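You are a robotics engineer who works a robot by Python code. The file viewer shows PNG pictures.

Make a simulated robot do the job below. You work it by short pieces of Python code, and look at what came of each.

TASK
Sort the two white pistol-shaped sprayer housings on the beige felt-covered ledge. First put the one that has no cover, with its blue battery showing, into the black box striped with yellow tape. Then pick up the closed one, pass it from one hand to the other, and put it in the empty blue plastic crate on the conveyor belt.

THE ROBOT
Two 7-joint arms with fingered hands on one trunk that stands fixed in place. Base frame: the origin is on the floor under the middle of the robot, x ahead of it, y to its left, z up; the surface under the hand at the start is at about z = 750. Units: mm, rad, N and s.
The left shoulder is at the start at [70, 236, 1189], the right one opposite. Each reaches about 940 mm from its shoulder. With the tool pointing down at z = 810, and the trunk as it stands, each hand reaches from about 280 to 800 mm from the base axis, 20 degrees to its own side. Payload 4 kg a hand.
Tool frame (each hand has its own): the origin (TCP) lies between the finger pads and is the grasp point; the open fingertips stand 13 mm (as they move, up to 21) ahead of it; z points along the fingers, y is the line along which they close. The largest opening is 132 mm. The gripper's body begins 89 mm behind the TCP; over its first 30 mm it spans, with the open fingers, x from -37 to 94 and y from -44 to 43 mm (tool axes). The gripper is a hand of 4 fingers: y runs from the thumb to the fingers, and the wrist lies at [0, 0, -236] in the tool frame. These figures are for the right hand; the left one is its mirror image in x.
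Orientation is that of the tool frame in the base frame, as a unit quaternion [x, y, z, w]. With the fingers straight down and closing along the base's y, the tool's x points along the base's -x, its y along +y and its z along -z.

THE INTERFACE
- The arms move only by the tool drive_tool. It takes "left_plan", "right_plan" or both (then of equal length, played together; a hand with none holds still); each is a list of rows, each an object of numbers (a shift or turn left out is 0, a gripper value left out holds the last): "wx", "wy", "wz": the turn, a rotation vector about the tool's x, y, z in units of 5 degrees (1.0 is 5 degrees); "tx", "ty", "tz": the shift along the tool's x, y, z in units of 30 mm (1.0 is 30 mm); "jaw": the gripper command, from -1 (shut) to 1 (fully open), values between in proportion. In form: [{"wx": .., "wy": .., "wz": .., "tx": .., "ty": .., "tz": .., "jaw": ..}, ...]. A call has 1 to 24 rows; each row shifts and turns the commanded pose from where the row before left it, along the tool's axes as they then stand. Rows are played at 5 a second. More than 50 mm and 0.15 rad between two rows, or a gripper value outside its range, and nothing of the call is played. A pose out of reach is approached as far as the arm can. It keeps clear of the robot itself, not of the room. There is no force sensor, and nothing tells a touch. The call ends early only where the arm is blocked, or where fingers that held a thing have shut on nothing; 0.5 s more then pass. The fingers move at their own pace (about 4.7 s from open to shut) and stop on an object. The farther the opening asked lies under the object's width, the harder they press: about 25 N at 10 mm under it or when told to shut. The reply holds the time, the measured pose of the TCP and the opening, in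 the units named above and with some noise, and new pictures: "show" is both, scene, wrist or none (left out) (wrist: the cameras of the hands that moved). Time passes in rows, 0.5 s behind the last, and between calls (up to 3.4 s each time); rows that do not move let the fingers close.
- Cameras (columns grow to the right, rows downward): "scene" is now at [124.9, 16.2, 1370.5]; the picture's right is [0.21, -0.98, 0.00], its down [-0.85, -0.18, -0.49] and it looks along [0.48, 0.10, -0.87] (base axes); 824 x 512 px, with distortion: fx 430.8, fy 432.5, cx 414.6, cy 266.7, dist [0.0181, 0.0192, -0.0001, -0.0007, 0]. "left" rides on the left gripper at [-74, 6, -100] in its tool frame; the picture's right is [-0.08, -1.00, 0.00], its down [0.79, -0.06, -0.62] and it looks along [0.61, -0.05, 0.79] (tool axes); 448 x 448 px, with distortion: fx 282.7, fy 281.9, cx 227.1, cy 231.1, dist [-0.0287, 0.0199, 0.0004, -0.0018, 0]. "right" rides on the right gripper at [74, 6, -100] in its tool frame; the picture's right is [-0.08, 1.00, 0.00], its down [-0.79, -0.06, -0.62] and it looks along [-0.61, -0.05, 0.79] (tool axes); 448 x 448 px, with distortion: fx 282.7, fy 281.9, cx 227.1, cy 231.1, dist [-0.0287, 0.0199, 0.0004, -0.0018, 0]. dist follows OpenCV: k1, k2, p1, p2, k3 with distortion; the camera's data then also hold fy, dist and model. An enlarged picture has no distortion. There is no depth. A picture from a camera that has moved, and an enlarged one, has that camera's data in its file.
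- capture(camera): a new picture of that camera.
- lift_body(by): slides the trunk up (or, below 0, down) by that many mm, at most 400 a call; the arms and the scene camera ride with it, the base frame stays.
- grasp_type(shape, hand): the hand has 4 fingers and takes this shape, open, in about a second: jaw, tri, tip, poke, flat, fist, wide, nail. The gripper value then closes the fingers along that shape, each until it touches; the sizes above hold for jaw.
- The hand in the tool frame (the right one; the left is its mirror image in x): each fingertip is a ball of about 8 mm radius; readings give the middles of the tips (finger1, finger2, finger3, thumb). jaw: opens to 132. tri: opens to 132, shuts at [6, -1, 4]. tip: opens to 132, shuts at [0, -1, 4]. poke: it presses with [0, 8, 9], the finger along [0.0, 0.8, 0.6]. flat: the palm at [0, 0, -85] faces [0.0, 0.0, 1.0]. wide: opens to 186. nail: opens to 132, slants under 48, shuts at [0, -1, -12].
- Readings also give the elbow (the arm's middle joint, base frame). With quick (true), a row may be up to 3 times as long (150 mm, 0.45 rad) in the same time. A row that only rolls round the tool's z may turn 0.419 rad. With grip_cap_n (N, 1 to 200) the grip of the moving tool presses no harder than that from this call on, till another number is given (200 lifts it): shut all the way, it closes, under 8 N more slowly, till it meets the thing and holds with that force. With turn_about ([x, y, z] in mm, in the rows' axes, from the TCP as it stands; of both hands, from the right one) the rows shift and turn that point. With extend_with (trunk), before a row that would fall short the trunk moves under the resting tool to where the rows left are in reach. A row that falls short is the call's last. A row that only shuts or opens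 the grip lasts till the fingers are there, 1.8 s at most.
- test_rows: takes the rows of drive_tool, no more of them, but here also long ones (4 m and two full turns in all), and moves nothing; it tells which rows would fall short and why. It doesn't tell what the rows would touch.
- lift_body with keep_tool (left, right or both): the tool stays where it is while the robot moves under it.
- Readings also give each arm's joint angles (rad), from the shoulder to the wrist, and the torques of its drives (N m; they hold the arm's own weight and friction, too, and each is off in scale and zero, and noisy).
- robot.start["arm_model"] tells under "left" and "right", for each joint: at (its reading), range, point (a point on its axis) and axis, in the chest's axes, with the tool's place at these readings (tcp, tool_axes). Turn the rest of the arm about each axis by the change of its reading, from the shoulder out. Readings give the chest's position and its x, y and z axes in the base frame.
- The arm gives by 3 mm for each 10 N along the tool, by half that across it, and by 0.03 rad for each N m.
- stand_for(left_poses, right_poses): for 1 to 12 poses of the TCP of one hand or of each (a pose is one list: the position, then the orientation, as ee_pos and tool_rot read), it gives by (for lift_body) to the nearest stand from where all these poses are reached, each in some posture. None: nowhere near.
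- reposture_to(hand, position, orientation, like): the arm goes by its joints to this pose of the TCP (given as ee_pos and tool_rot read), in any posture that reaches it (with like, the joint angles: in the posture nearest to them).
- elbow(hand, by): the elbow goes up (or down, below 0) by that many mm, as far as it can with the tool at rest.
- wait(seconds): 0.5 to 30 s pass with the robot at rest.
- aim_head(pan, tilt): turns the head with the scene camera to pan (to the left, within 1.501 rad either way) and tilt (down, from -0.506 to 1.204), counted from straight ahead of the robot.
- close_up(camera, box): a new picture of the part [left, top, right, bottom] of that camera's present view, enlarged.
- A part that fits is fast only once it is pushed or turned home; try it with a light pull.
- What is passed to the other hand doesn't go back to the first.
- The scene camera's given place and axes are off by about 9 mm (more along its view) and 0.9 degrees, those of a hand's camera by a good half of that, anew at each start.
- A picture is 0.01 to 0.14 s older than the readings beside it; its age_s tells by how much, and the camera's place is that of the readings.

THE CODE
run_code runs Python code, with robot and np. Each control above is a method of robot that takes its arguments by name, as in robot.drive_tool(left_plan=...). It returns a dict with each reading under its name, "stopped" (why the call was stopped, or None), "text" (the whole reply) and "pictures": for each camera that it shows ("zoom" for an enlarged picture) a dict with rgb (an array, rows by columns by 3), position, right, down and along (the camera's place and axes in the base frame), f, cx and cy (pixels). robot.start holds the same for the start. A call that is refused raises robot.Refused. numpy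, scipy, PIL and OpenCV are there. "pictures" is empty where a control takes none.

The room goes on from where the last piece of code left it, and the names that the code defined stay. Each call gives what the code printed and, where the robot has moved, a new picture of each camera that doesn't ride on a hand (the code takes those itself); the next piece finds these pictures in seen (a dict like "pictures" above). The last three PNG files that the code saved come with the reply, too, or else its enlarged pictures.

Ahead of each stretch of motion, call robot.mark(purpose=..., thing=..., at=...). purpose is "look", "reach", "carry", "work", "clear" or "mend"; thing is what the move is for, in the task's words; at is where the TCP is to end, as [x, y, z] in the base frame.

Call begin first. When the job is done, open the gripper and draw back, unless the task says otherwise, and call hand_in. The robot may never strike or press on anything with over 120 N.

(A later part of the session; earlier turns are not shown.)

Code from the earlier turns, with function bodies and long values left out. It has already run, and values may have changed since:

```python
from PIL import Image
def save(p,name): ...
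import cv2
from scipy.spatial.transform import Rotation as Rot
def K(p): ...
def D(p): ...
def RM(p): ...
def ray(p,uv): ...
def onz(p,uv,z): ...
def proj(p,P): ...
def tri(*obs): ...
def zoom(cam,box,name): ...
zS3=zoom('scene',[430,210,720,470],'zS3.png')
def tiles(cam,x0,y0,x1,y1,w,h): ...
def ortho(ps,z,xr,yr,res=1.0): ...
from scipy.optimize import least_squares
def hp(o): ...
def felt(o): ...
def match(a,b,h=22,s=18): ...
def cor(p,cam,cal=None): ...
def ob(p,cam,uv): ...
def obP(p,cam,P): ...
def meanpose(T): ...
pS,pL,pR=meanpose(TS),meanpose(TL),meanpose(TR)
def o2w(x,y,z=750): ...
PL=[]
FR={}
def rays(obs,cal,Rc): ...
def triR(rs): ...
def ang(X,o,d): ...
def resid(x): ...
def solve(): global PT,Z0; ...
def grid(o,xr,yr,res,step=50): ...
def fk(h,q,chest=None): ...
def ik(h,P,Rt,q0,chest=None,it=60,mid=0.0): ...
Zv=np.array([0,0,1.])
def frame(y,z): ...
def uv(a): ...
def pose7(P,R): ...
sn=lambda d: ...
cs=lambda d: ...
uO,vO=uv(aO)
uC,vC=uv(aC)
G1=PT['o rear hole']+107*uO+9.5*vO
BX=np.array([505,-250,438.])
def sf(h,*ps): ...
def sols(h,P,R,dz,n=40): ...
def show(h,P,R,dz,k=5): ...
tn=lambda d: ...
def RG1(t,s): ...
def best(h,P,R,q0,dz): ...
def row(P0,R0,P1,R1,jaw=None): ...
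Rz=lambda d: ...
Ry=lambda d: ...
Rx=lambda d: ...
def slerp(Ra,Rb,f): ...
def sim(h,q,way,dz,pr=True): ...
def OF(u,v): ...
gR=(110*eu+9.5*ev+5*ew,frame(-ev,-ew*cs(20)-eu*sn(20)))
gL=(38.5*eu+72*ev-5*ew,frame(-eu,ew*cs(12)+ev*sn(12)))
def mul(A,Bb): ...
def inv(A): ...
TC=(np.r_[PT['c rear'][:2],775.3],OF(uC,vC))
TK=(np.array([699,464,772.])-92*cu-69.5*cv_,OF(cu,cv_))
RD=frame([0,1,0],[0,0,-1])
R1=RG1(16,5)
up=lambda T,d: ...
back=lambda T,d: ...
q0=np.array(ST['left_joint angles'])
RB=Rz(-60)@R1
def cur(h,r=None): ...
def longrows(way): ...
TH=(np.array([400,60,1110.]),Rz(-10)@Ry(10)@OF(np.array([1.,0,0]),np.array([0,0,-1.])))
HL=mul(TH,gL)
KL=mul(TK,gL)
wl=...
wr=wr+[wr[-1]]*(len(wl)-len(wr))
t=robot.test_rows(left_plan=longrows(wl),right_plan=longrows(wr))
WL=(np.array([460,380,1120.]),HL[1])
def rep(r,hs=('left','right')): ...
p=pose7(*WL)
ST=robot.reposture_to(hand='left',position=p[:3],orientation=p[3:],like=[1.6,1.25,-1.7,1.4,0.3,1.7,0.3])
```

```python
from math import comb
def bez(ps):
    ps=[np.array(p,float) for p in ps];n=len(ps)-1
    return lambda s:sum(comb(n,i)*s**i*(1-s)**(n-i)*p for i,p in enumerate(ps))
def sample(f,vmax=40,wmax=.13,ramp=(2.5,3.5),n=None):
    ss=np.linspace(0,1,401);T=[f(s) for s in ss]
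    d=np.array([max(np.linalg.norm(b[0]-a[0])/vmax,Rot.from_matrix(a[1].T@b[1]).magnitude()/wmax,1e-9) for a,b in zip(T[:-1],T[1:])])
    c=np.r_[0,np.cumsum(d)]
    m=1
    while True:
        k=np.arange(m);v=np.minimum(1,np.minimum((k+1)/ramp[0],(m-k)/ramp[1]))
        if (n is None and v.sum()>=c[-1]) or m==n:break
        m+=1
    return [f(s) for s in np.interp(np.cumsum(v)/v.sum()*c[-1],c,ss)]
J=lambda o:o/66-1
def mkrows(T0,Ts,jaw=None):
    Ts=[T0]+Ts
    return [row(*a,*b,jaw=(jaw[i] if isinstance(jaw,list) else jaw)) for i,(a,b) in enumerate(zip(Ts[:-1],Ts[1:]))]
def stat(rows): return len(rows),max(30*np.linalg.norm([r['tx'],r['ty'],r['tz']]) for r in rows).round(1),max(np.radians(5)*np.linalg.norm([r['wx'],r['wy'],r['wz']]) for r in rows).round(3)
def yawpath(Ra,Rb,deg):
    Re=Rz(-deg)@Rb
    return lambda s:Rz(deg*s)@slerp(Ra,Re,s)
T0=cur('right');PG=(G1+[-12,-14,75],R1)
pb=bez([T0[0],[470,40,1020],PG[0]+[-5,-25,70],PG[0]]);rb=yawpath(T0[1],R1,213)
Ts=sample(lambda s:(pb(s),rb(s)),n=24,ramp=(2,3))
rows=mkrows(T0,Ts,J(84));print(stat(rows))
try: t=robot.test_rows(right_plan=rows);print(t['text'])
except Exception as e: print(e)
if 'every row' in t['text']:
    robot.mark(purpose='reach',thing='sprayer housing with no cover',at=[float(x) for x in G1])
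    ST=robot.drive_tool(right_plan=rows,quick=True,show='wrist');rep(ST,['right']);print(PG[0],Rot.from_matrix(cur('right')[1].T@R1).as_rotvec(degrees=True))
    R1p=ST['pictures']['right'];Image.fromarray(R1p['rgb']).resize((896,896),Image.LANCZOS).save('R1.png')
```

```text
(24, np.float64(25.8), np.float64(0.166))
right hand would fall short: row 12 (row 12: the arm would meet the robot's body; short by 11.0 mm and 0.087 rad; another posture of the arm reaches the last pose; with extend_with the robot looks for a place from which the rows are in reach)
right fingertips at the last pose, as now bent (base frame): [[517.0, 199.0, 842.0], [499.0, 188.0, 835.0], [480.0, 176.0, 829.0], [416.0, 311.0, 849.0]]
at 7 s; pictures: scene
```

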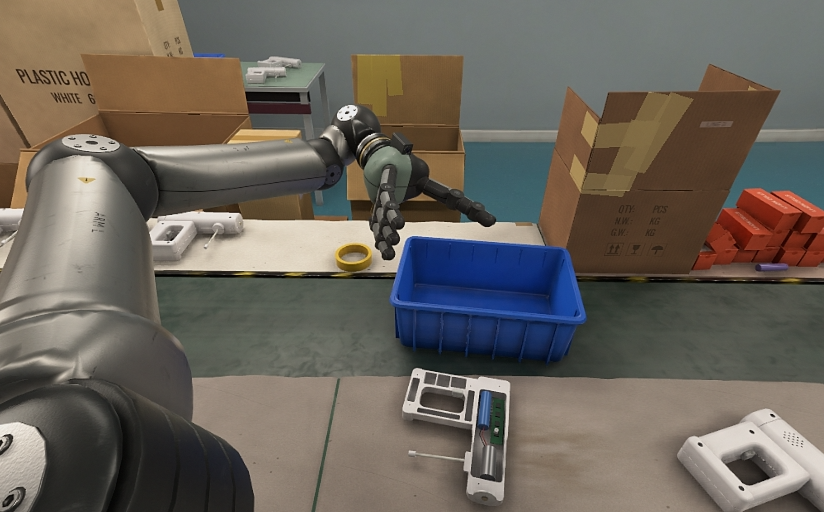

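```python
def spinpath(Ra,Rb,deg,g=lambda s:s):
    Re=Rb@Rz(-deg)
    return lambda s:slerp(Ra,Re,g(s))@Rz(deg*g(s))
def go(rows,h='right',mark=None,**kw):
    print(stat(rows))
    t=robot.test_rows(**{h+'_plan':rows})
    if 'every row' not in t['text']: print(t['text']);return False
    global ST
    if mark: robot.mark(purpose=mark[0],thing=mark[1],at=[float(x) for x in mark[2]])
    ST=robot.drive_tool(**{h+'_plan':rows},**kw);rep(ST,[h]);return True
def err(h,T): print('err',(cur(h)[0]-T[0]).round(1),Rot.from_matrix(cur(h)[1].T@T[1]).as_rotvec(degrees=True).round(2))
def big(p,n): Image.fromarray(p['rgb']).resize((896,896),Image.LANCZOS).save(n)
pb=bez([T0[0],[475,30,1010],PG[0]+[-5,-30,60],PG[0]]);rb=spinpath(T0[1],R1,-213)
Ts=sample(lambda s:(pb(s),rb(s)),n=24,ramp=(2,3))
if go(mkrows(T0,Ts,J(84)),mark=('reach','sprayer housing with no cover',G1),quick=True,show='wrist'):
    err('right',PG);R1p=robot.capture(camera='right')['pictures']['right'];big(R1p,'R1.png')
```

```text
(24, np.float64(26.0), np.float64(0.166))
t 13.1 stopped None chest [4.3, 3.6, 1189.3]
right [458.0, 247.5, 846.0] [0.949, 0.279, 0.12, -0.084] open 84.1
   tips [[22.9, 49.3, 5.0], [0.1, 50.0, 5.4], [-23.9, 50.6, 5.1], [-0.4, -50.9, 4.1]]
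   q [1.861, -0.367, -2.019, 1.421, -0.878, 0.105, -1.857] tau [16.83, 3.33, 9.6, -2.81, 0.31, -0.1, -0.27] el [373.7, -85.6, 1264.7]
err [ 0.9 -2.   1. ] [-0.22 -0.04 -0.36]
at 13 s; pictures: scene, R1.png
```

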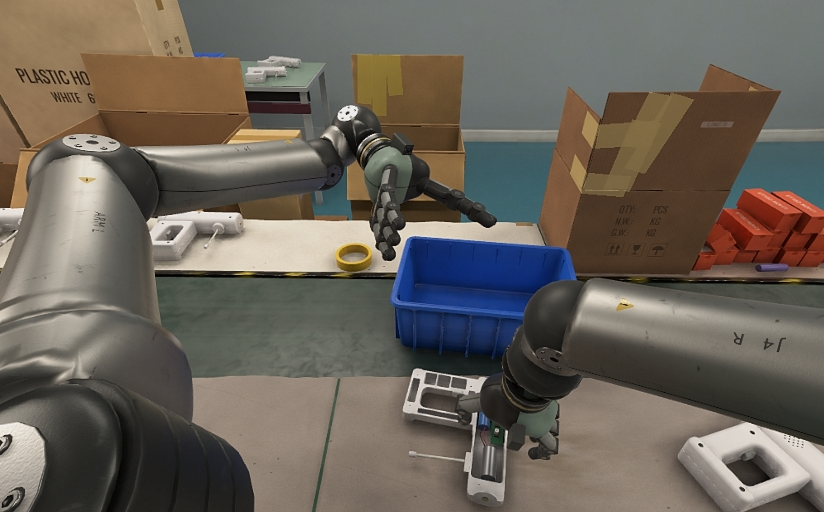

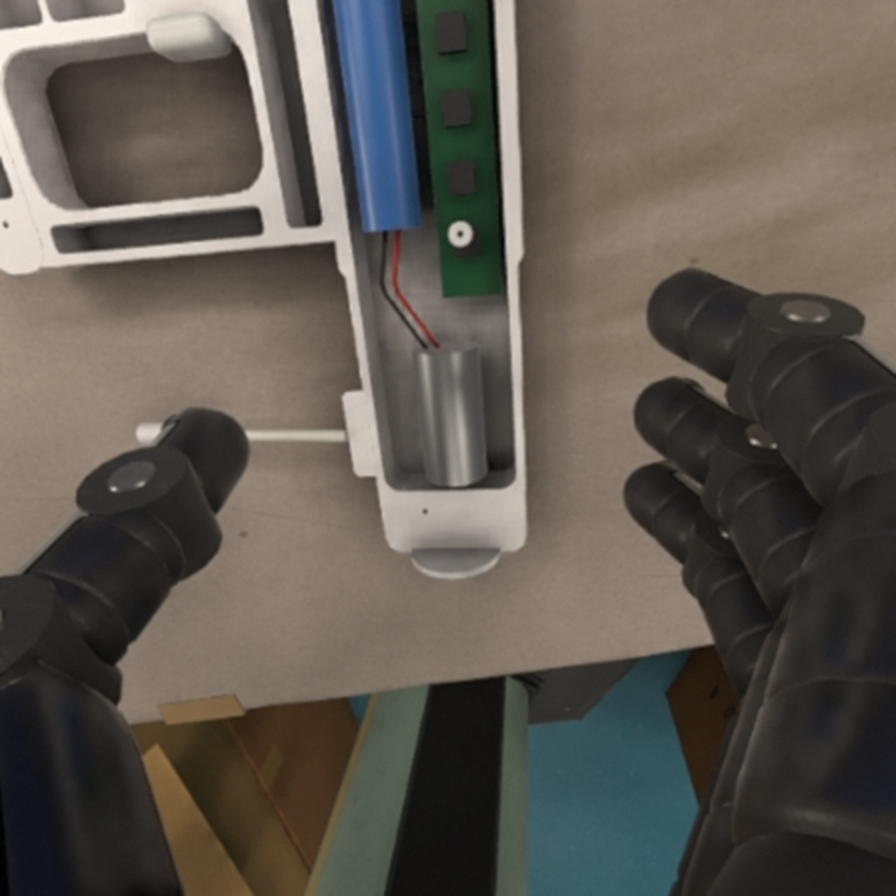

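```python
h2=lambda p:((p[0]+.5)/2-.5,(p[1]+.5)/2-.5)
rc=cor(R1p,'right');Tn=cur('right')
for n,p in[('o button',(460,234)),('o nose hole',(425,511)),('o butt hole front',(6,224))]:
    print(n,proj(rc,PT[n])*2+.5,p,onz(rc,h2(p),775.3)-PT[n])
    FR[n]=FR[n][:2]+[ob(R1p,'right',h2(p))]
tips=np.array(ST['right_fingertips'])@Tn[1].T+Tn[0]
print(proj(rc,tips)*2+.5);print(proj(R1p,tips)*2+.5)
KN=[(ob(R1p,'right',h2(p)),X,.008) for p,X in zip([(692,313),(671,414),(656,494),(210,447)],tips)]
PL.append([obP(pS,'scene',o2w(458.5,715.5)),ob(R1p,'right',h2((243,534)))])
solve()
```

```text
o button [[480.38  230.518]] (460, 234) [-3.801  4.791  0.264]
o nose hole [[440.402 510.405]] (425, 511) [-3.333  4.618 -0.125]
o butt hole front [[ 23.048 222.04 ]] (6, 224) [-3.589  5.205 -0.073]
[[708.338 306.497]
 [689.971 408.258]
 [674.921 494.065]
 [220.671 442.901]]
[[690.194 325.365]
 [674.729 418.784]
 [661.832 498.88 ]
 [233.592 450.782]]
scene [-6.625  3.541  0.98 ] [ 0.4    0.136 -0.366] [1.307 1.192 1.669]
left [-0.998  3.676 -1.963] [-0.667 -0.13  -0.194] [1.227 1.789 1.49 ]
right [3.316 0.337 6.128] [-0.259 -0.288  0.044] [0.68  0.613 1.179]
z 750.1886626513069 1.3802201482319314 cost 59.78523777171213 460
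o rear hole [562.3 317.9 776.5] [0.1, 0.1]
o grip hole [526.3 354.2 776.3] [0.1, 0.1]
o butt hole rear [475.7 436.5 776.5] [0.0, 0.0]
o butt hole front [421.7 400.4 776.6] [0.2, 0.1, 0.1]
o nose hole [403.2 235.4 776.4] [0.1, 0.1, 0.2]
o button [491.2 270.  776.3] [0.0, 0.2, 0.2]
o tube tip [366.9 343.6 764.8] [0.2, 0.2]
c rear [811.2 -18.1 802. ] [0.2, 0.2]
c mid [773.4 -95.8 802.6] [0.2, 0.2]
c nose [ 716.  -170.5  800.8] [0.1, 0.1]
c grip [760.8  -5.6 797.2] [0.2, 0.2]
c butt rear [676.3  40.2 802.3] [0.2, 0.2]
c butt front [647.7 -18.6 802.6] [0.1, 0.1]
c tube tip [630.  -95.9 763.3] [0.1, 0.1]
b far right [ 758.5 -251.   549.1] [1.5, 1.5]
b near right [ 493.1 -460.4  546.2] [0.4, 0.4]
b y1 [ 673.8 -314.5  553. ] [1.0, 1.0]
b y2 [ 617.3 -365.9  545. ] [0.2, 0.2]
b y3 [ 595.9 -385.1  543.1] [0.6, 0.6]
b f1 [ 674.9 -315.9  415.6] [0.7, 0.7]
b f2 [ 611.  -362.3  418.4] [1.4, 1.4]
b f3 [ 590.6 -376.9  416.8] [0.6, 0.6]
b l1 [468.6 -46.  557.8] [1.3, 1.3]
b l2 [403.5 -95.7 553.2] [1.4, 1.4]
b lf1 [500.6 -90.6 414.2] [0.0, 0.0]
at 13 s; pictures: none, as the robot has not moved
```

```python
TO=(PT['o rear hole'].copy(),OF(uO,vO));TC=(np.r_[PT['c rear'][:2],776.4],OF(uC,vC))
G1=PT['o rear hole']+108*uO+9.3*vO;G1[2]=772.5;R1=RG1(15,4)
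def line(A,Bb): return lambda s:(A[0]+(Bb[0]-A[0])*s,slerp(A[1],Bb[1],s))
CMD={'right':PG,'left':WL}
T0=cur('right')
Ts=sample(line(T0,(G1,R1)),vmax=20,ramp=(1.5,3))
if go(mkrows(T0,Ts),mark=('reach','sprayer housing with no cover',G1)):
    err('right',(G1,R1));R2p=robot.capture(camera='right')['pictures']['right'];big(R2p,'R1.png')
    Tn=cur('right');print(np.array(ST['right_fingertips'])@Tn[1].T+Tn[0])
    zoom('scene',[390,360,600,510],'z.png')
```

```text
(6, np.float64(16.3), np.float64(0.006))
t 14.7 stopped None chest [4.2, 3.5, 1189.0]
right [468.2, 265.1, 773.4] [0.948, 0.287, 0.116, -0.069] open 83.7
   tips [[22.9, 49.3, 5.0], [0.1, 50.0, 5.4], [-23.9, 50.6, 5.1], [-0.4, -50.9, 4.1]]
   q [1.45, -0.401, -1.819, 1.098, -1.127, -0.178, -2.238] tau [16.98, -3.54, 8.84, -0.12, 0.31, 0.11, -0.32] el [372.0, -72.2, 1146.0]
err [ 0.9 -0.4  0.9] [ 0.21 -0.06  0.45]
[[515.246 237.488 771.361]
 [497.283 224.939 765.009]
 [478.168 211.7   759.026]
 [440.084 307.722 772.618]]
at 15 s; pictures: scene, R1.png, z.png
```

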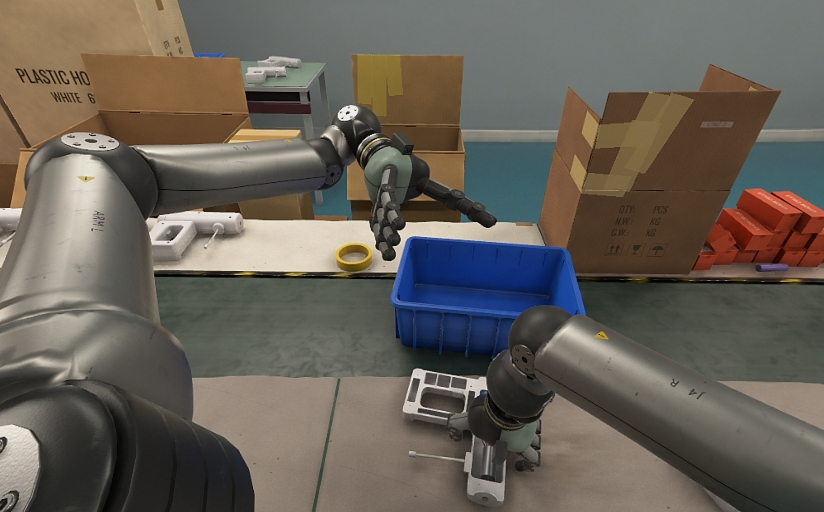

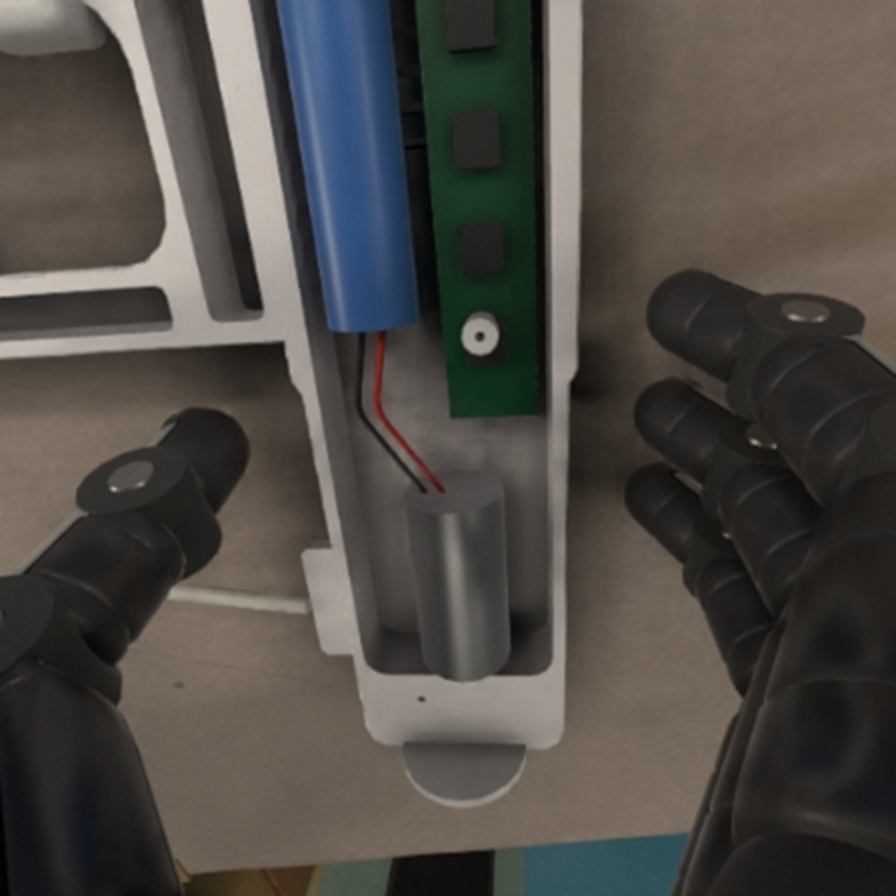

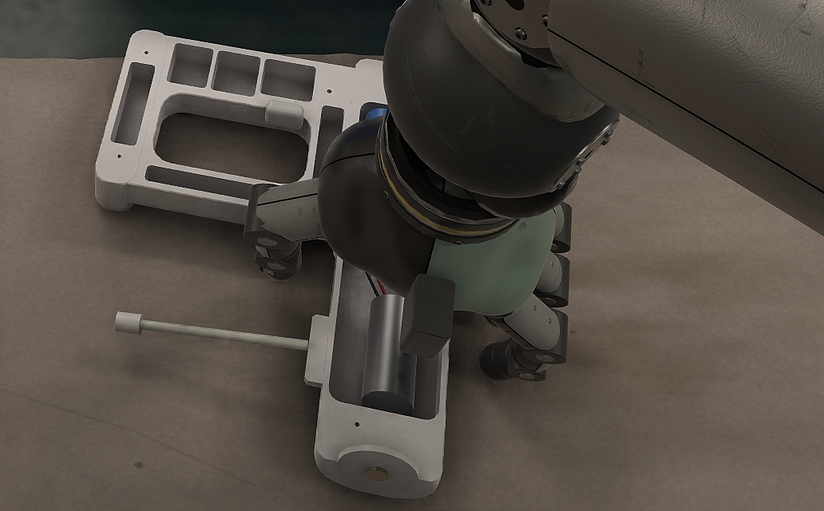

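```python
rc=cor(R2p,'right');r1=cor(R1p,'right')
for n,p,p1 in[('o button',(480,336),(460,234)),('o nose hole',(422,699),(425,511))]:
    print(n,proj(rc,PT[n])*2+.5,p,tri((rc,h2(p)),(r1,h2(p1))),PT[n])
T0=cur('right')
rows=[row(*T0,T0[0]+[0,0,-1.0],T0[1],jaw=-1),{'jaw':-1}]
robot.mark(purpose='reach',thing='sprayer housing with no cover',at=[float(x) for x in G1])
ST=robot.drive_tool(right_plan=rows);rep(ST,['right'])
R3p=robot.capture(camera='right')['pictures']['right'];big(R3p,'R1.png')
Tn=cur('right');print(np.array(ST['right_fingertips'])@Tn[1].T+Tn[0])
```

```text
o button [[478.584 331.234]] (480, 336) (array([491.367, 269.592, 780.607]), [0.0, 0.0]) [491.222 269.991 776.323]
o nose hole [[419.76  696.752]] (422, 699) (array([404.364, 235.301, 778.009]), [0.2, 0.2]) [403.218 235.395 776.392]
t 15.6 stopped None chest [4.2, 3.6, 1189.0]
right [467.9, 264.9, 772.6] [0.948, 0.287, 0.116, -0.066] open 73.7
   tips [[22.6, 42.2, 5.2], [-0.3, 42.6, 4.5], [-23.6, 47.0, 5.7], [0.4, -47.4, 4.5]]
   q [1.452, -0.408, -1.824, 1.089, -1.129, -0.176, -2.238] tau [16.18, -3.47, 9.83, 0.54, 0.86, 0.23, -0.25] el [374.1, -67.5, 1142.2]
[[510.747 242.991 770.945]
 [492.337 230.402 765.686]
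 [476.191 214.661 758.257]
 [442.495 305.145 771.142]]
at 16 s; pictures: scene, R1.png
```

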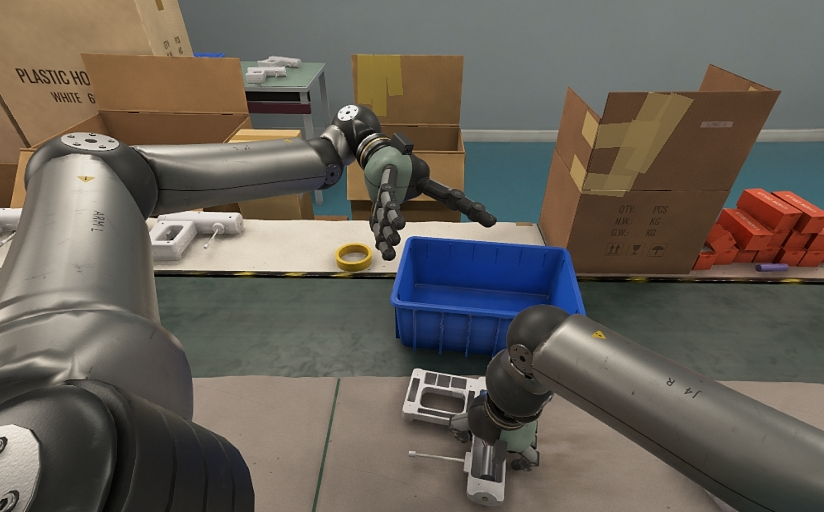

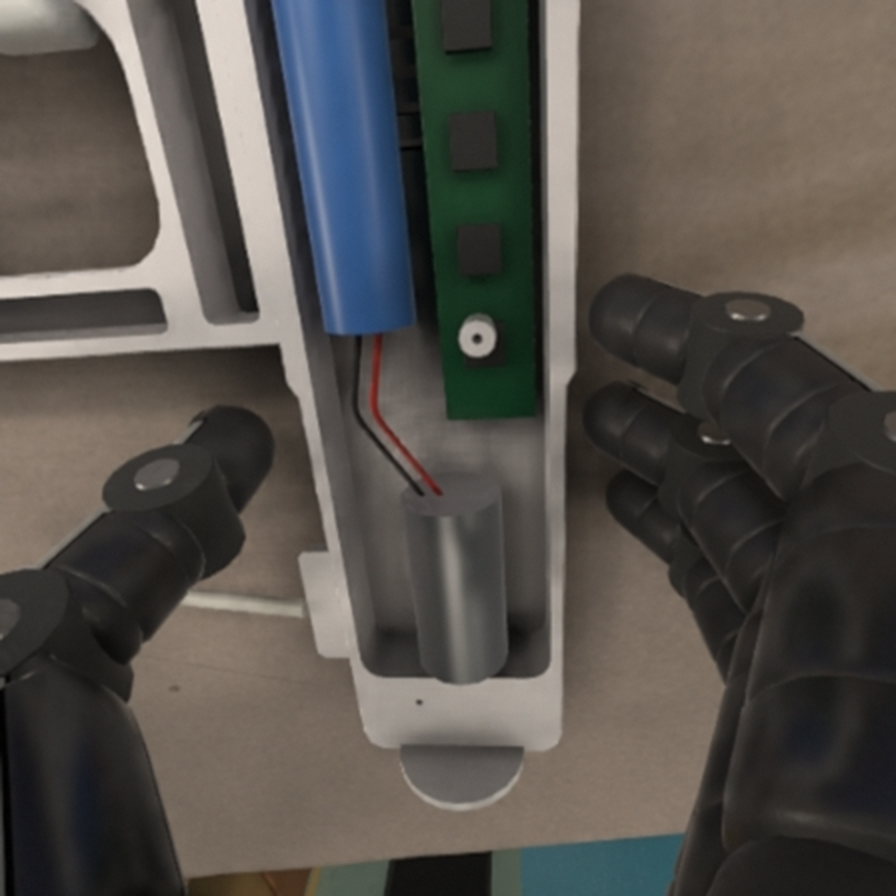

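```python
r=robot.capture(camera='right');print(r['text']);big(r['pictures']['right'],'R1.png')
```

```text
taken
at 16 s; pictures: R1.png
```

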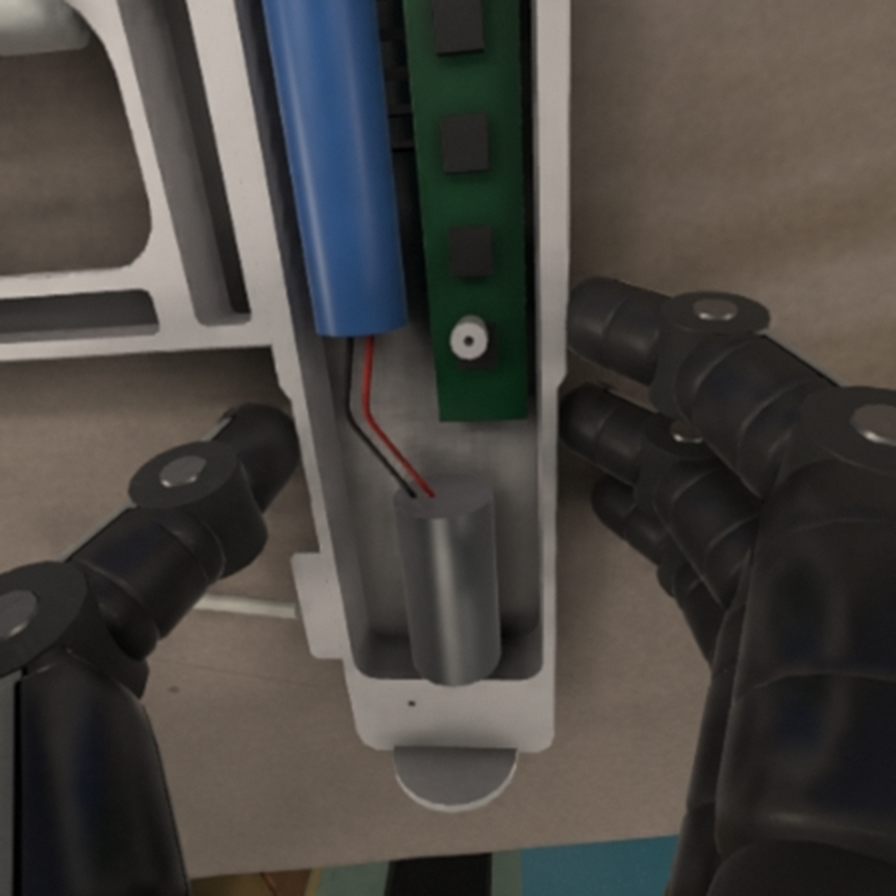

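```python
T0=cur('right')
rows=[row(*T0,T0[0]+[0,0,1.6],T0[1],jaw=-1)]+[{'jaw':-1}]*3
ST=robot.drive_tool(right_plan=rows);rep(ST,['right'])
R3p=robot.capture(camera='right')['pictures']['right'];big(R3p,'R1.png')
Tn=cur('right');print(np.array(ST['right_fingertips'])@Tn[1].T+Tn[0])
```

```text
t 17.7 stopped None chest [4.4, 3.7, 1189.0]
right [468.9, 266.7, 772.8] [0.948, 0.288, 0.116, -0.069] open 50.3
   tips [[22.4, 32.6, 3.8], [-0.1, 33.4, 4.8], [-22.6, 31.6, 5.8], [0.3, -34.6, 2.9]]
   q [1.45, -0.407, -1.822, 1.091, -1.124, -0.175, -2.239] tau [16.8, -4.08, 9.8, -0.2, 0.71, -0.04, -0.28] el [372.9, -71.5, 1143.9]
[[505.991 252.445 772.869]
 [488.46  240.055 766.011]
 [469.466 229.81  759.319]
 [450.215 295.962 772.299]]
at 18 s; pictures: scene, R1.png
```

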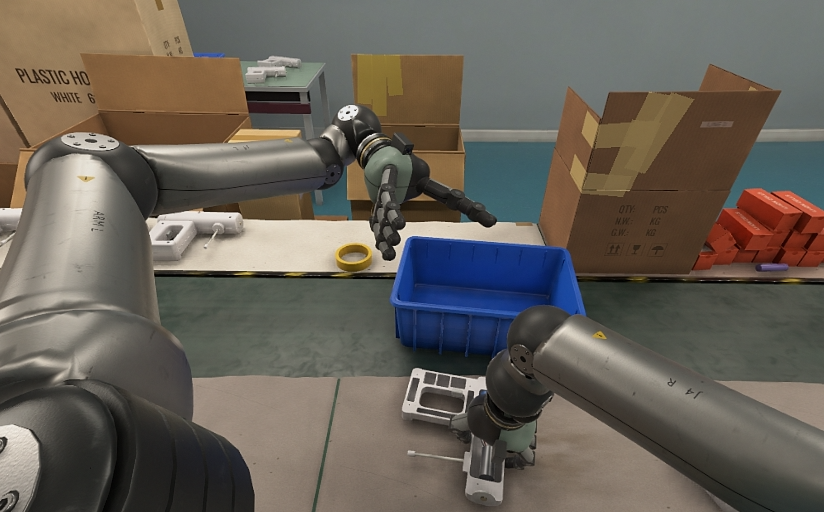

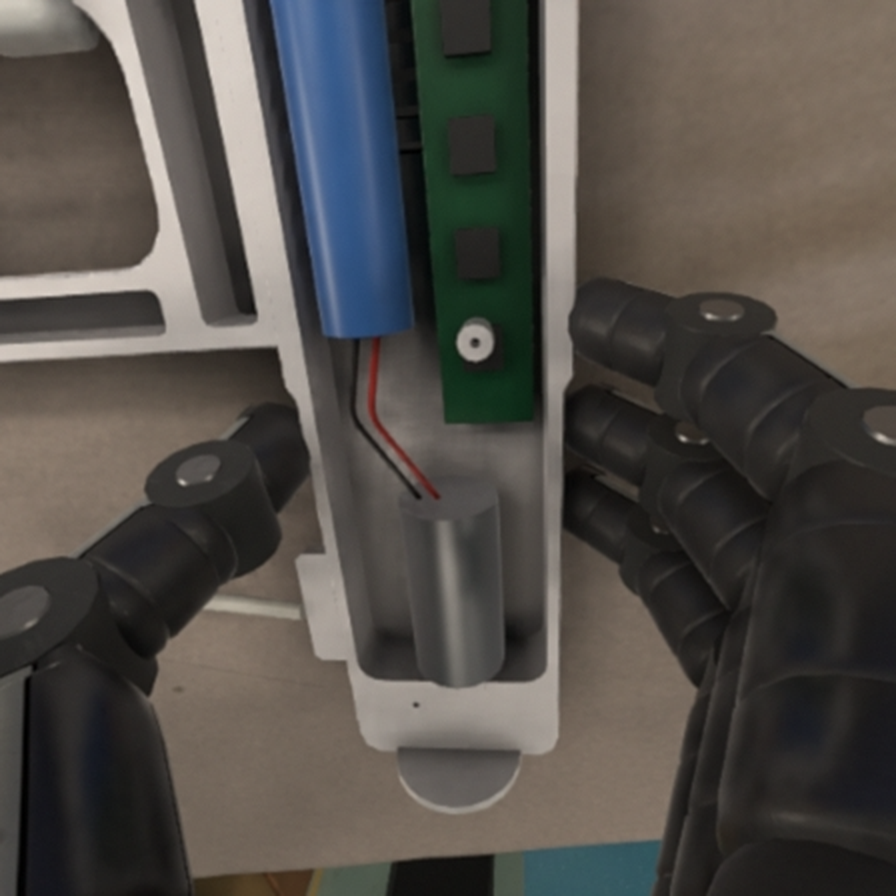

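```python
T0=cur('right');TG1=T0
gO=mul(inv(TO),T0)
Ts=sample(line(T0,(T0[0]+[-3,-12,55],T0[1])),vmax=14,ramp=(3,1.5))
if go(mkrows(T0,Ts),mark=('carry','sprayer housing with no cover',[505,-250,438])):
    R4p=robot.capture(camera='right')['pictures']['right'];big(R4p,'R1.png')
    zoom('scene',[390,340,600,510],'z.png')
```

```text
(6, np.float64(12.1), np.float64(0.0))
t 19.4 stopped None chest [3.6, 4.0, 1190.0]
right [464.2, 253.4, 829.4] [0.949, 0.287, 0.114, -0.069] open 48.6
   tips [[22.4, 32.6, 3.8], [-0.1, 33.4, 4.8], [-23.4, 30.1, 5.6], [-0.1, -34.5, 3.0]]
   q [1.527, -0.34, -1.705, 1.229, -1.239, -0.182, -2.176] tau [18.29, -2.41, 11.11, -0.02, 0.63, -0.1, -0.26] el [386.5, -89.1, 1171.7]
at 19 s; pictures: scene, R1.png, z.png
```

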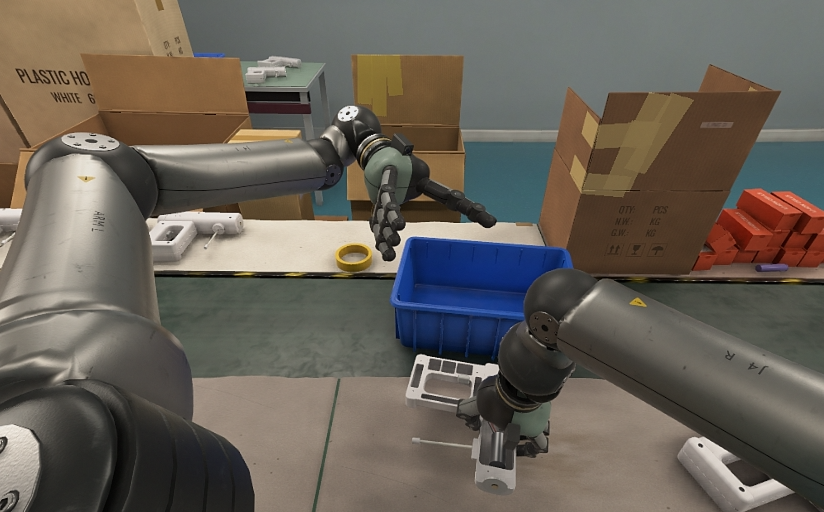

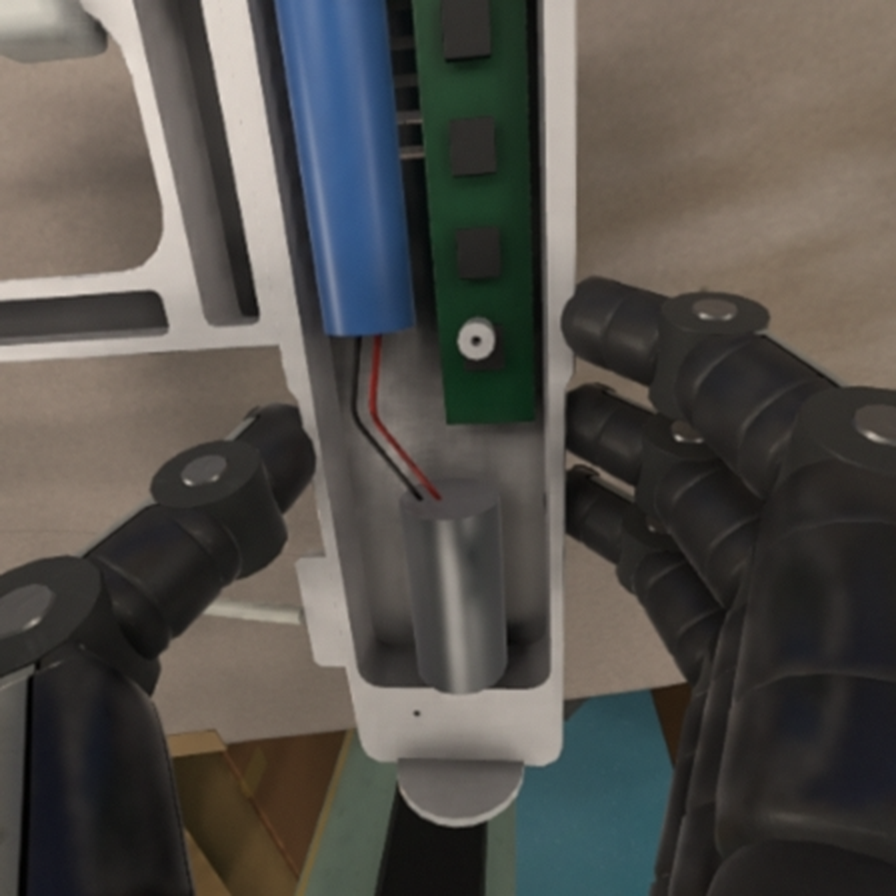

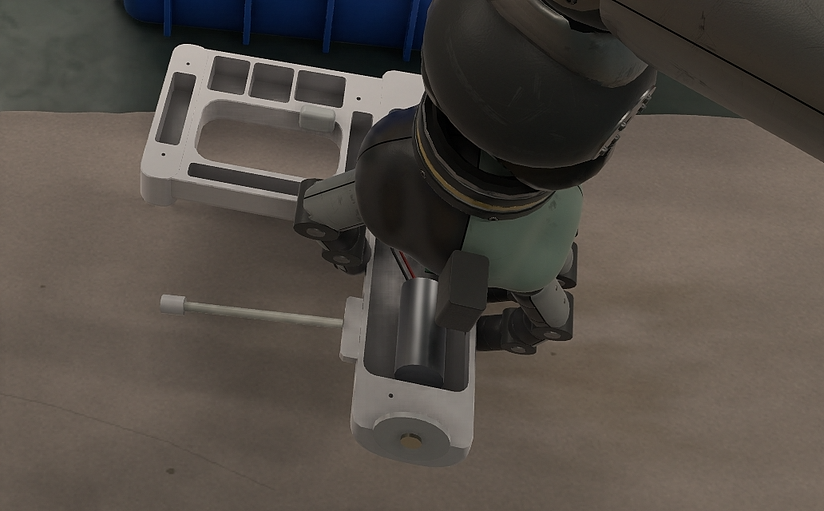

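```python
ba=np.array([.790,.613,0]);bb=np.array([-.613,.790,0]);BC=np.array([522.5,-221,415.5])
TB=(BC-12*ba-92*bb-69.5*ba+Zv*26.2,OF(bb,ba))
PB=mul(TB,gO);print(PB[0])
def chain(pts,rad):
    # polyline with rounded corners
    pts=[np.array(p,float) for p in pts];out=[pts[0]]
    for i in range(1,len(pts)-1):
        a,b,c=pts[i-1:i+2];ra,rb_=rad[i-1] if isinstance(rad[i-1],tuple) else (rad[i-1],)*2
        A=b+(a-b)/np.linalg.norm(a-b)*ra;Cc=b+(c-b)/np.linalg.norm(c-b)*rb_
        out+=[bez([A,b,Cc])(s) for s in np.linspace(0,1,20)]
    out.append(pts[-1]);out=np.array(out);c=np.r_[0,np.cumsum(np.linalg.norm(np.diff(out,axis=0),axis=1))];c/=c[-1]
    return lambda s:np.array([np.interp(s,c,out[:,k]) for k in range(3)])
def sm(s,a=0,b=1):
    x=np.clip((s-a)/(b-a),0,1);return x*x*(3-2*x)
T0=cur('right')
pb=chain([T0[0],[450,100,865],[*PB[0][:2],865],[*PB[0][:2],585]],[80,(80,70)])
Ts=sample(lambda s:(pb(s),slerp(T0[1],PB[1],sm(s,0,.62))),n=24,vmax=40,wmax=.135,ramp=(3,3))
rows=mkrows(T0,Ts);print(stat(rows))
hull=np.array([[v,u,w] for u,v in[(-15,-19),(200,-16),(200,35),(149,131),(85,158),(-8,158)] for w in(-34,)])
for T in Ts[::2]+Ts[-1:]:
    o=mul(T,inv(gO));H=hull@o[1].T+o[0];print(T[0].round(),'ledge gap',((482-H[:,0]-H[:,1])/2**.5).min().round(),'zmin',H[:,2].min().round())
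print(robot.test_rows(right_plan=rows)['text'])
```

```text
[ 456.93  -254.098  437.962]
(24, np.float64(37.8), np.float64(0.128))
[463. 241. 832.] ledge gap -298.0 zmin 801.0
[457. 180. 846.] ledge gap -263.0 zmin 816.0
[453. 110. 859.] ledge gap -231.0 zmin 829.0
[451.  52. 864.] ledge gap -201.0 zmin 834.0
[452.  -2. 865.] ledge gap -163.0 zmin 834.0
[453. -58. 865.] ledge gap -111.0 zmin 835.0
[ 454. -128.  865.] ledge gap -40.0 zmin 835.0
[ 456. -203.  862.] ledge gap 17.0 zmin 832.0
[ 457. -253.  812.] ledge gap 52.0 zmin 782.0
[ 457. -254.  736.] ledge gap 53.0 zmin 706.0
[ 457. -254.  661.] ledge gap 53.0 zmin 630.0
[ 457. -254.  598.] ledge gap 53.0 zmin 567.0
[ 457. -254.  585.] ledge gap 53.0 zmin 555.0
every row is in reach
right fingertips at the last pose, as now bent (base frame): [[446.0, -292.0, 582.0], [432.0, -275.0, 576.0], [421.0, -256.0, 570.0], [484.0, -233.0, 582.0]]
at 19 s; pictures: scene
```

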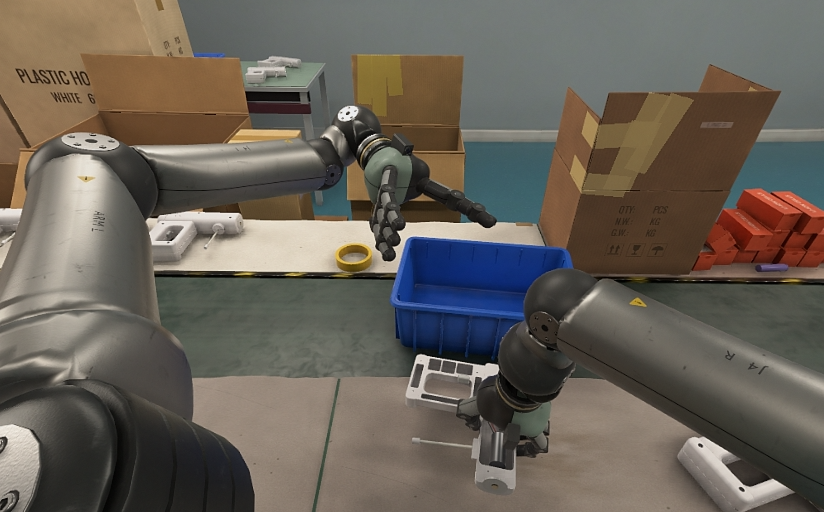

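```python
p=robot.capture(camera='right')['pictures']['right']
g=lambda p:cv2.cvtColor(p['rgb'],cv2.COLOR_RGB2GRAY).astype(np.float32)
sh=cv2.phaseCorrelate(g(R4p)[310:420,170:290],g(p)[310:420,170:290]);print(sh)
if np.hypot(*sh[0])<2 and go(rows,mark=('carry','sprayer housing with no cover',PB[0])):
    err('right',Ts[-1])
    ST=robot.aim_head(pan=-0.25,tilt=1.0)
    R5p=robot.capture(camera='right')['pictures']['right'];big(R5p,'R1.png')
    zS7=zoom('scene',[320,170,620,420],'z.png')
```

```text
((0.03285253371613095, 0.013725768965628049), 0.9901727657847934)
(24, np.float64(37.8), np.float64(0.128))
t 24.6 stopped None chest [3.8, 0.9, 1188.0]
right [457.6, -254.7, 583.4] [0.89, -0.436, 0.134, 0.028] open 48.6
   tips [[22.4, 32.6, 3.8], [-0.1, 33.4, 4.8], [-23.4, 30.1, 5.6], [-0.1, -34.5, 3.0]]
   q [1.257, 0.621, -2.173, 1.684, -0.834, -0.609, -1.208] tau [16.74, 0.62, 8.41, 1.91, 0.1, -0.34, -0.34] el [346.6, -416.9, 1077.4]
err [ 0.7 -0.6 -1.6] [-0.17 -0.18 -0.03]
at 26 s; pictures: scene, R1.png, z.png
```

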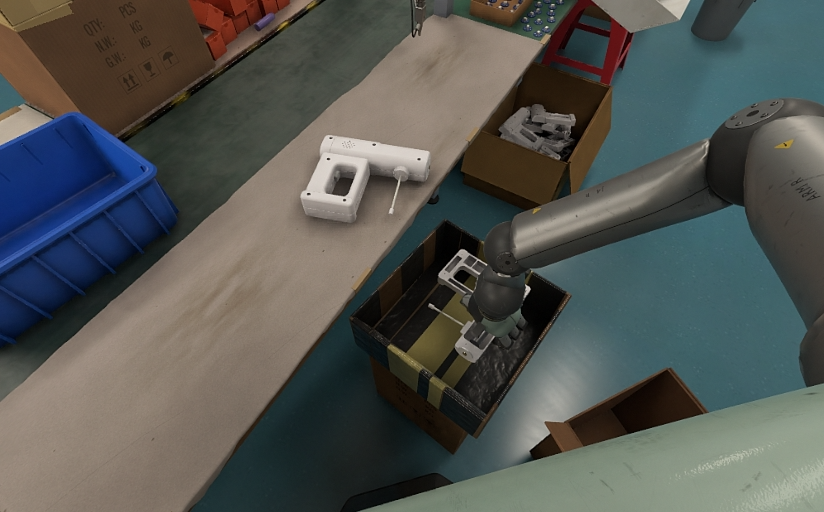

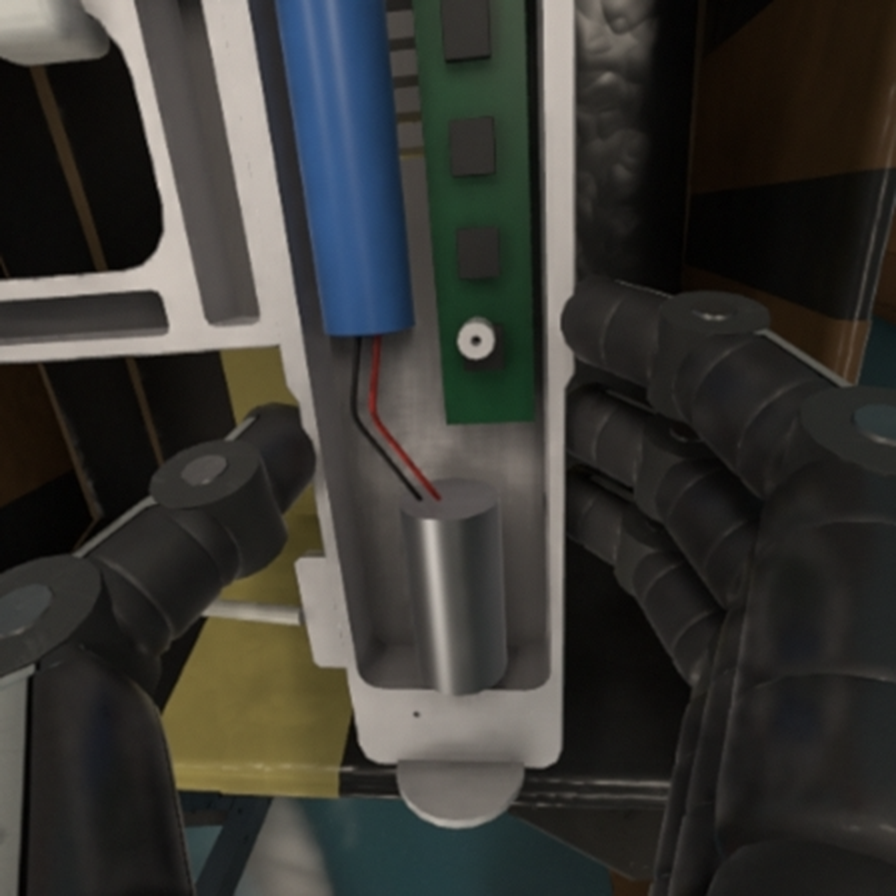

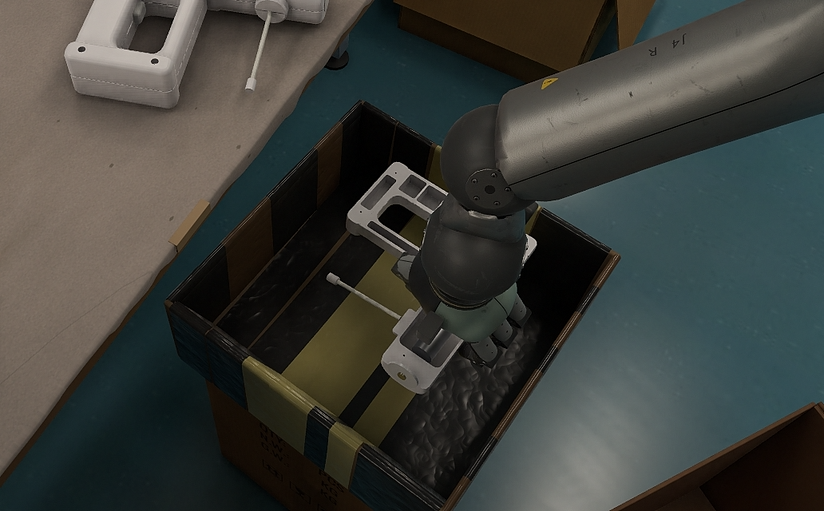

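```python
rc=cor(R5p,'right');s3=cor(zS3,'scene');s7=cor(zS7,'scene')
def on_line(pA,a,b,pB,uv_):
    o,d1=ray(pA,a);_,d2=ray(pA,b);n=np.cross(d1,d2);o2,d=ray(pB,uv_);return o2+d*((o-o2)@n)/(d@n)
print(on_line(s3,(256,256),(453,162),rc,h2((222,355))),on_line(s3,(256,256),(453,162),rc,h2((235,420))))
for p in[(40,75),(95,260),(135,370),(155,470)]:print(on_line(s3,(237,221),(427,128),rc,h2(p)))
print('near rim',(onz(rc,h2((870,250)),548)-BC)@ba,'left rim',(onz(rc,h2((560,775)),550)-BC)@bb)
print([onz(s7,p,548).round() for p in[(362,100),(618,255),(165,301)]])
loc={n:TO[1].T@(PT[n]-TO[0]) for n in PT if n[0]=='o'}
loc.update({n:TC[1].T@(PT[n]-TC[0]) for n in PT if n[0]=='c'})
def fitpose(T,obs):
    def mk(x): return (T[0]+T[1]@x[:3],T[1]@Rot.from_rotvec(x[3:]).as_matrix())
    def f(x):
        Tn=mk(x);r=[x[:3]/30,x[3:]/.3]
        for p,uv_,L,s in obs:
            o,d=ray(p,uv_);r.append(np.cross(Tn[0]+Tn[1]@L-o,d)/s)
        return np.concatenate(r)
    s=least_squares(f,np.zeros(6));print('shift(v,u,w)',s.x[:3].round(1),'rot',np.degrees(s.x[3:]).round(1),'res',np.linalg.norm(s.fun[6:].reshape(-1,3),axis=1).round(1));return mk(s.x)
Tn=fitpose(mul(cur('right'),inv(gO)),[(rc,h2((476,340)),loc['o button']+[0,0,2],.3),(rc,h2((416,714)),loc['o nose hole'],.3),(s7,(402.5,355),loc['o nose hole'],1),(s7,(397,171),loc['o butt hole rear'],1),(s7,(361,212),loc['o butt hole front'],1)])
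hull=np.array([[v,u,-26.2] for u,v in[(-8,-5),(190,-5),(190,25),(78,152),(0,152)]])
print((hull@Tn[1].T+Tn[0])[:,2]-cur('right')[0][2],Tn[1][:,2])
```

```text
[ 554.817 -161.546  417.414] [ 533.123 -135.108  421.07 ]
[ 672.551 -229.536  420.155]
[ 623.653 -171.64   425.445]
[ 590.22  -127.596  419.196]
[554.571 -90.269 433.853]
near rim -169.3777361758752 left rim 157.63032055280797
[array([ 761., -253.,  548.]), array([ 492., -459.,  548.]), array([554.,  19., 548.])]
shift(v,u,w) [ 0.8 -0.7  6.3] rot [-0.3  3.4 -0.1] res [0.4 0.3 0.9 0.7 0.4]
[-15.449 -17.227 -18.91  -25.03  -24.33 ] [0.039 0.041 0.998]
at 26 s; pictures: none, as the robot has not moved
```

```python
T0=cur('right')
Rf=Rot.from_rotvec(-bb*np.radians(1.5)).as_matrix()@PB[1]
print((Rf@gO[1].T)[:,0])
Pf=np.r_[PB[0][:2]-4*bb[:2]+4*ba[:2],441.5]
Ts=sample(line(T0,(Pf,Rf)),vmax=26,ramp=(1.5,6))
if go(mkrows(T0,Ts),mark=('carry','sprayer housing with no cover',Pf)):
    err('right',Ts[-1])
    R6p=robot.capture(camera='right')['pictures']['right'];big(R6p,'R1.png')
    zS8=zoom('scene',[370,220,570,400],'z.png')
    print(cv2.phaseCorrelate(g(R5p)[310:420,170:290],g(R6p)[310:420,170:290]),cv2.phaseCorrelate(g(R5p)[120:180,0:130],g(R6p)[120:180,0:130]))
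```

```text
[0.79  0.613 0.026]
(9, np.float64(23.1), np.float64(0.004))
t 28.9 stopped None chest [3.5, 1.2, 1188.2]
right [460.2, -253.2, 441.7] [0.888, -0.439, 0.138, 0.018] open 48.6
   tips [[22.8, 32.6, 5.6], [-0.1, 33.4, 4.8], [-23.4, 30.1, 5.6], [-0.1, -34.5, 3.0]]
   q [0.946, 0.428, -2.182, 1.157, -0.508, -0.499, -1.447] tau [15.27, -0.27, 6.9, 0.86, 0.61, 0.0, -0.32] el [320.8, -358.3, 982.4]
err [-2.3  1.6  0.2] [ 0.11 -0.1  -0.2 ]
((-0.09471670398973231, -0.833998443410934), 0.09941205898920695) ((-0.4712208166999119, 0.09244144856535996), 0.8073201681066442)
at 29 s; pictures: scene, R1.png, z.png
```

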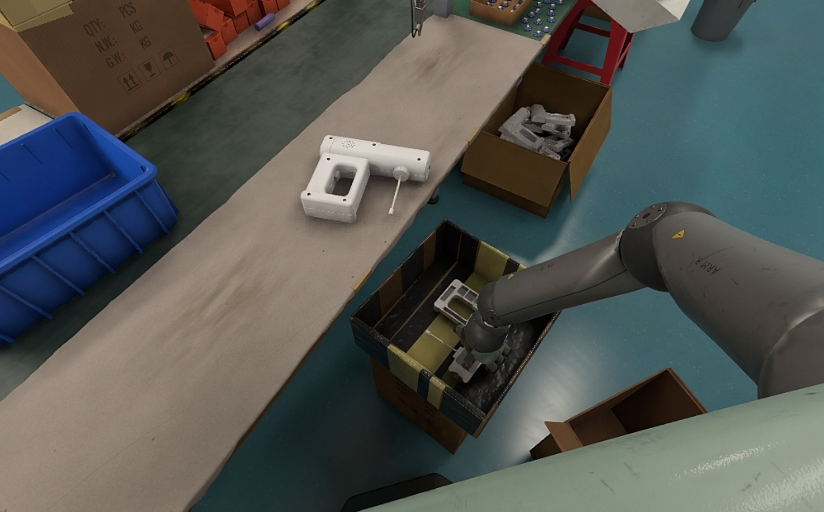

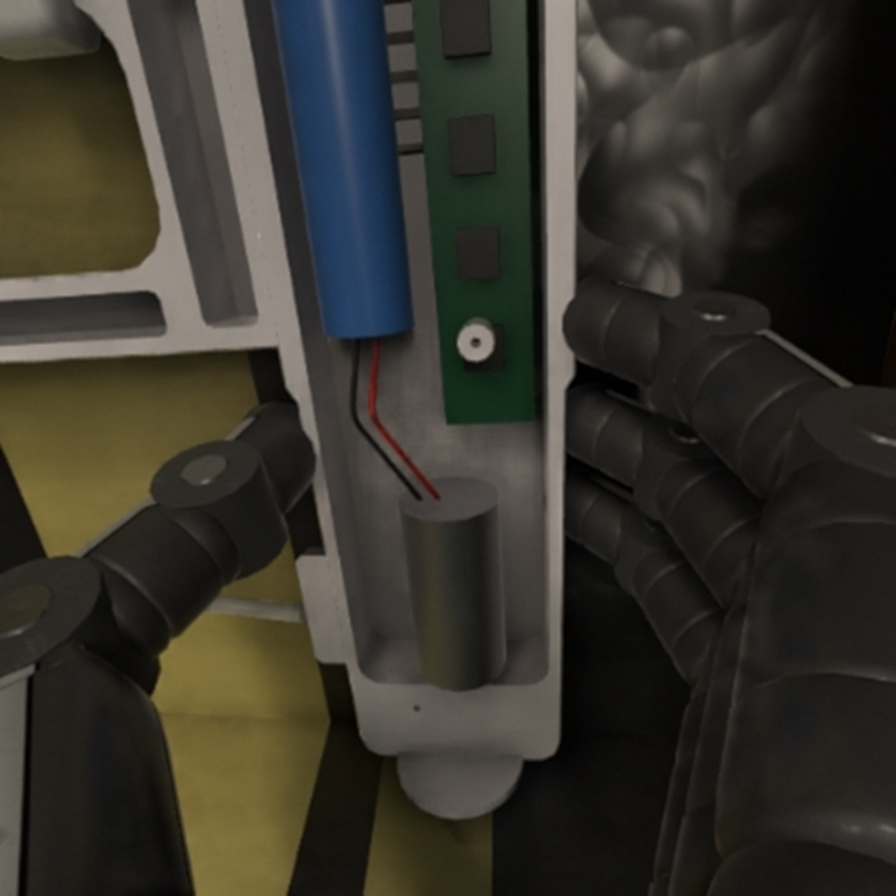

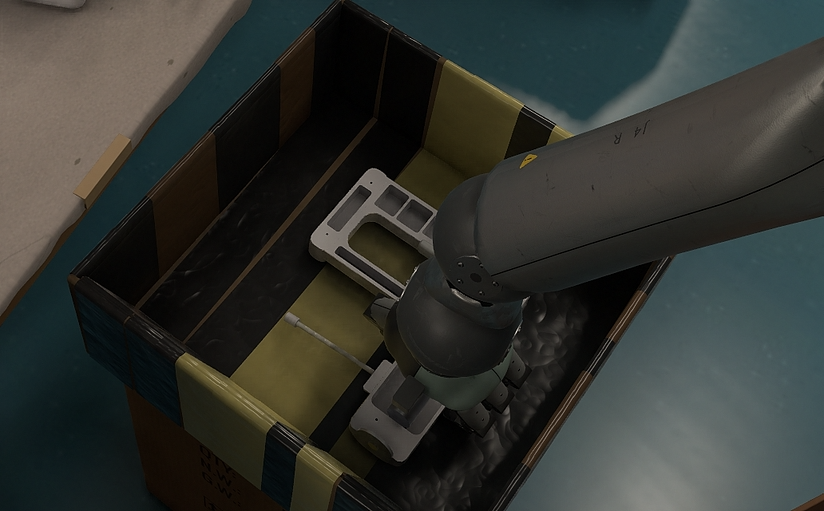

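```python
T0=cur('right')
Ts=sample(line(T0,(T0[0]+[6,8,170],T0[1])),vmax=42,ramp=(3,1.5))
rows=[{'jaw':J(86)}]+mkrows(T0,Ts,J(86))
for r_ in rows:
    for k in('tx','ty','tz','wx','wy','wz'):r_.setdefault(k,0.0)
if go(rows,mark=('clear','sprayer housing with no cover',Ts[-1][0])):
    p=robot.capture(camera='right')['pictures']['right'];big(p,'R1.png')
    zS8=zoom('scene',[340,200,600,440],'z.png')
```

```text
(7, np.float64(36.5), np.float64(0.0))
t 32.2 stopped None chest [3.6, 1.1, 1187.6]
right [468.5, -247.1, 611.2] [0.888, -0.438, 0.14, 0.015] open 86.3
   tips [[23.0, 51.5, 5.0], [0.4, 49.9, 5.6], [-22.6, 51.7, 4.8], [0.5, -53.0, 3.7]]
   q [1.264, 0.668, -2.077, 1.738, -0.909, -0.628, -1.211] tau [15.61, -0.09, 8.61, 2.0, 0.13, -0.03, -0.36] el [339.1, -429.4, 1084.7]
at 32 s; pictures: scene, R1.png, z.png
```

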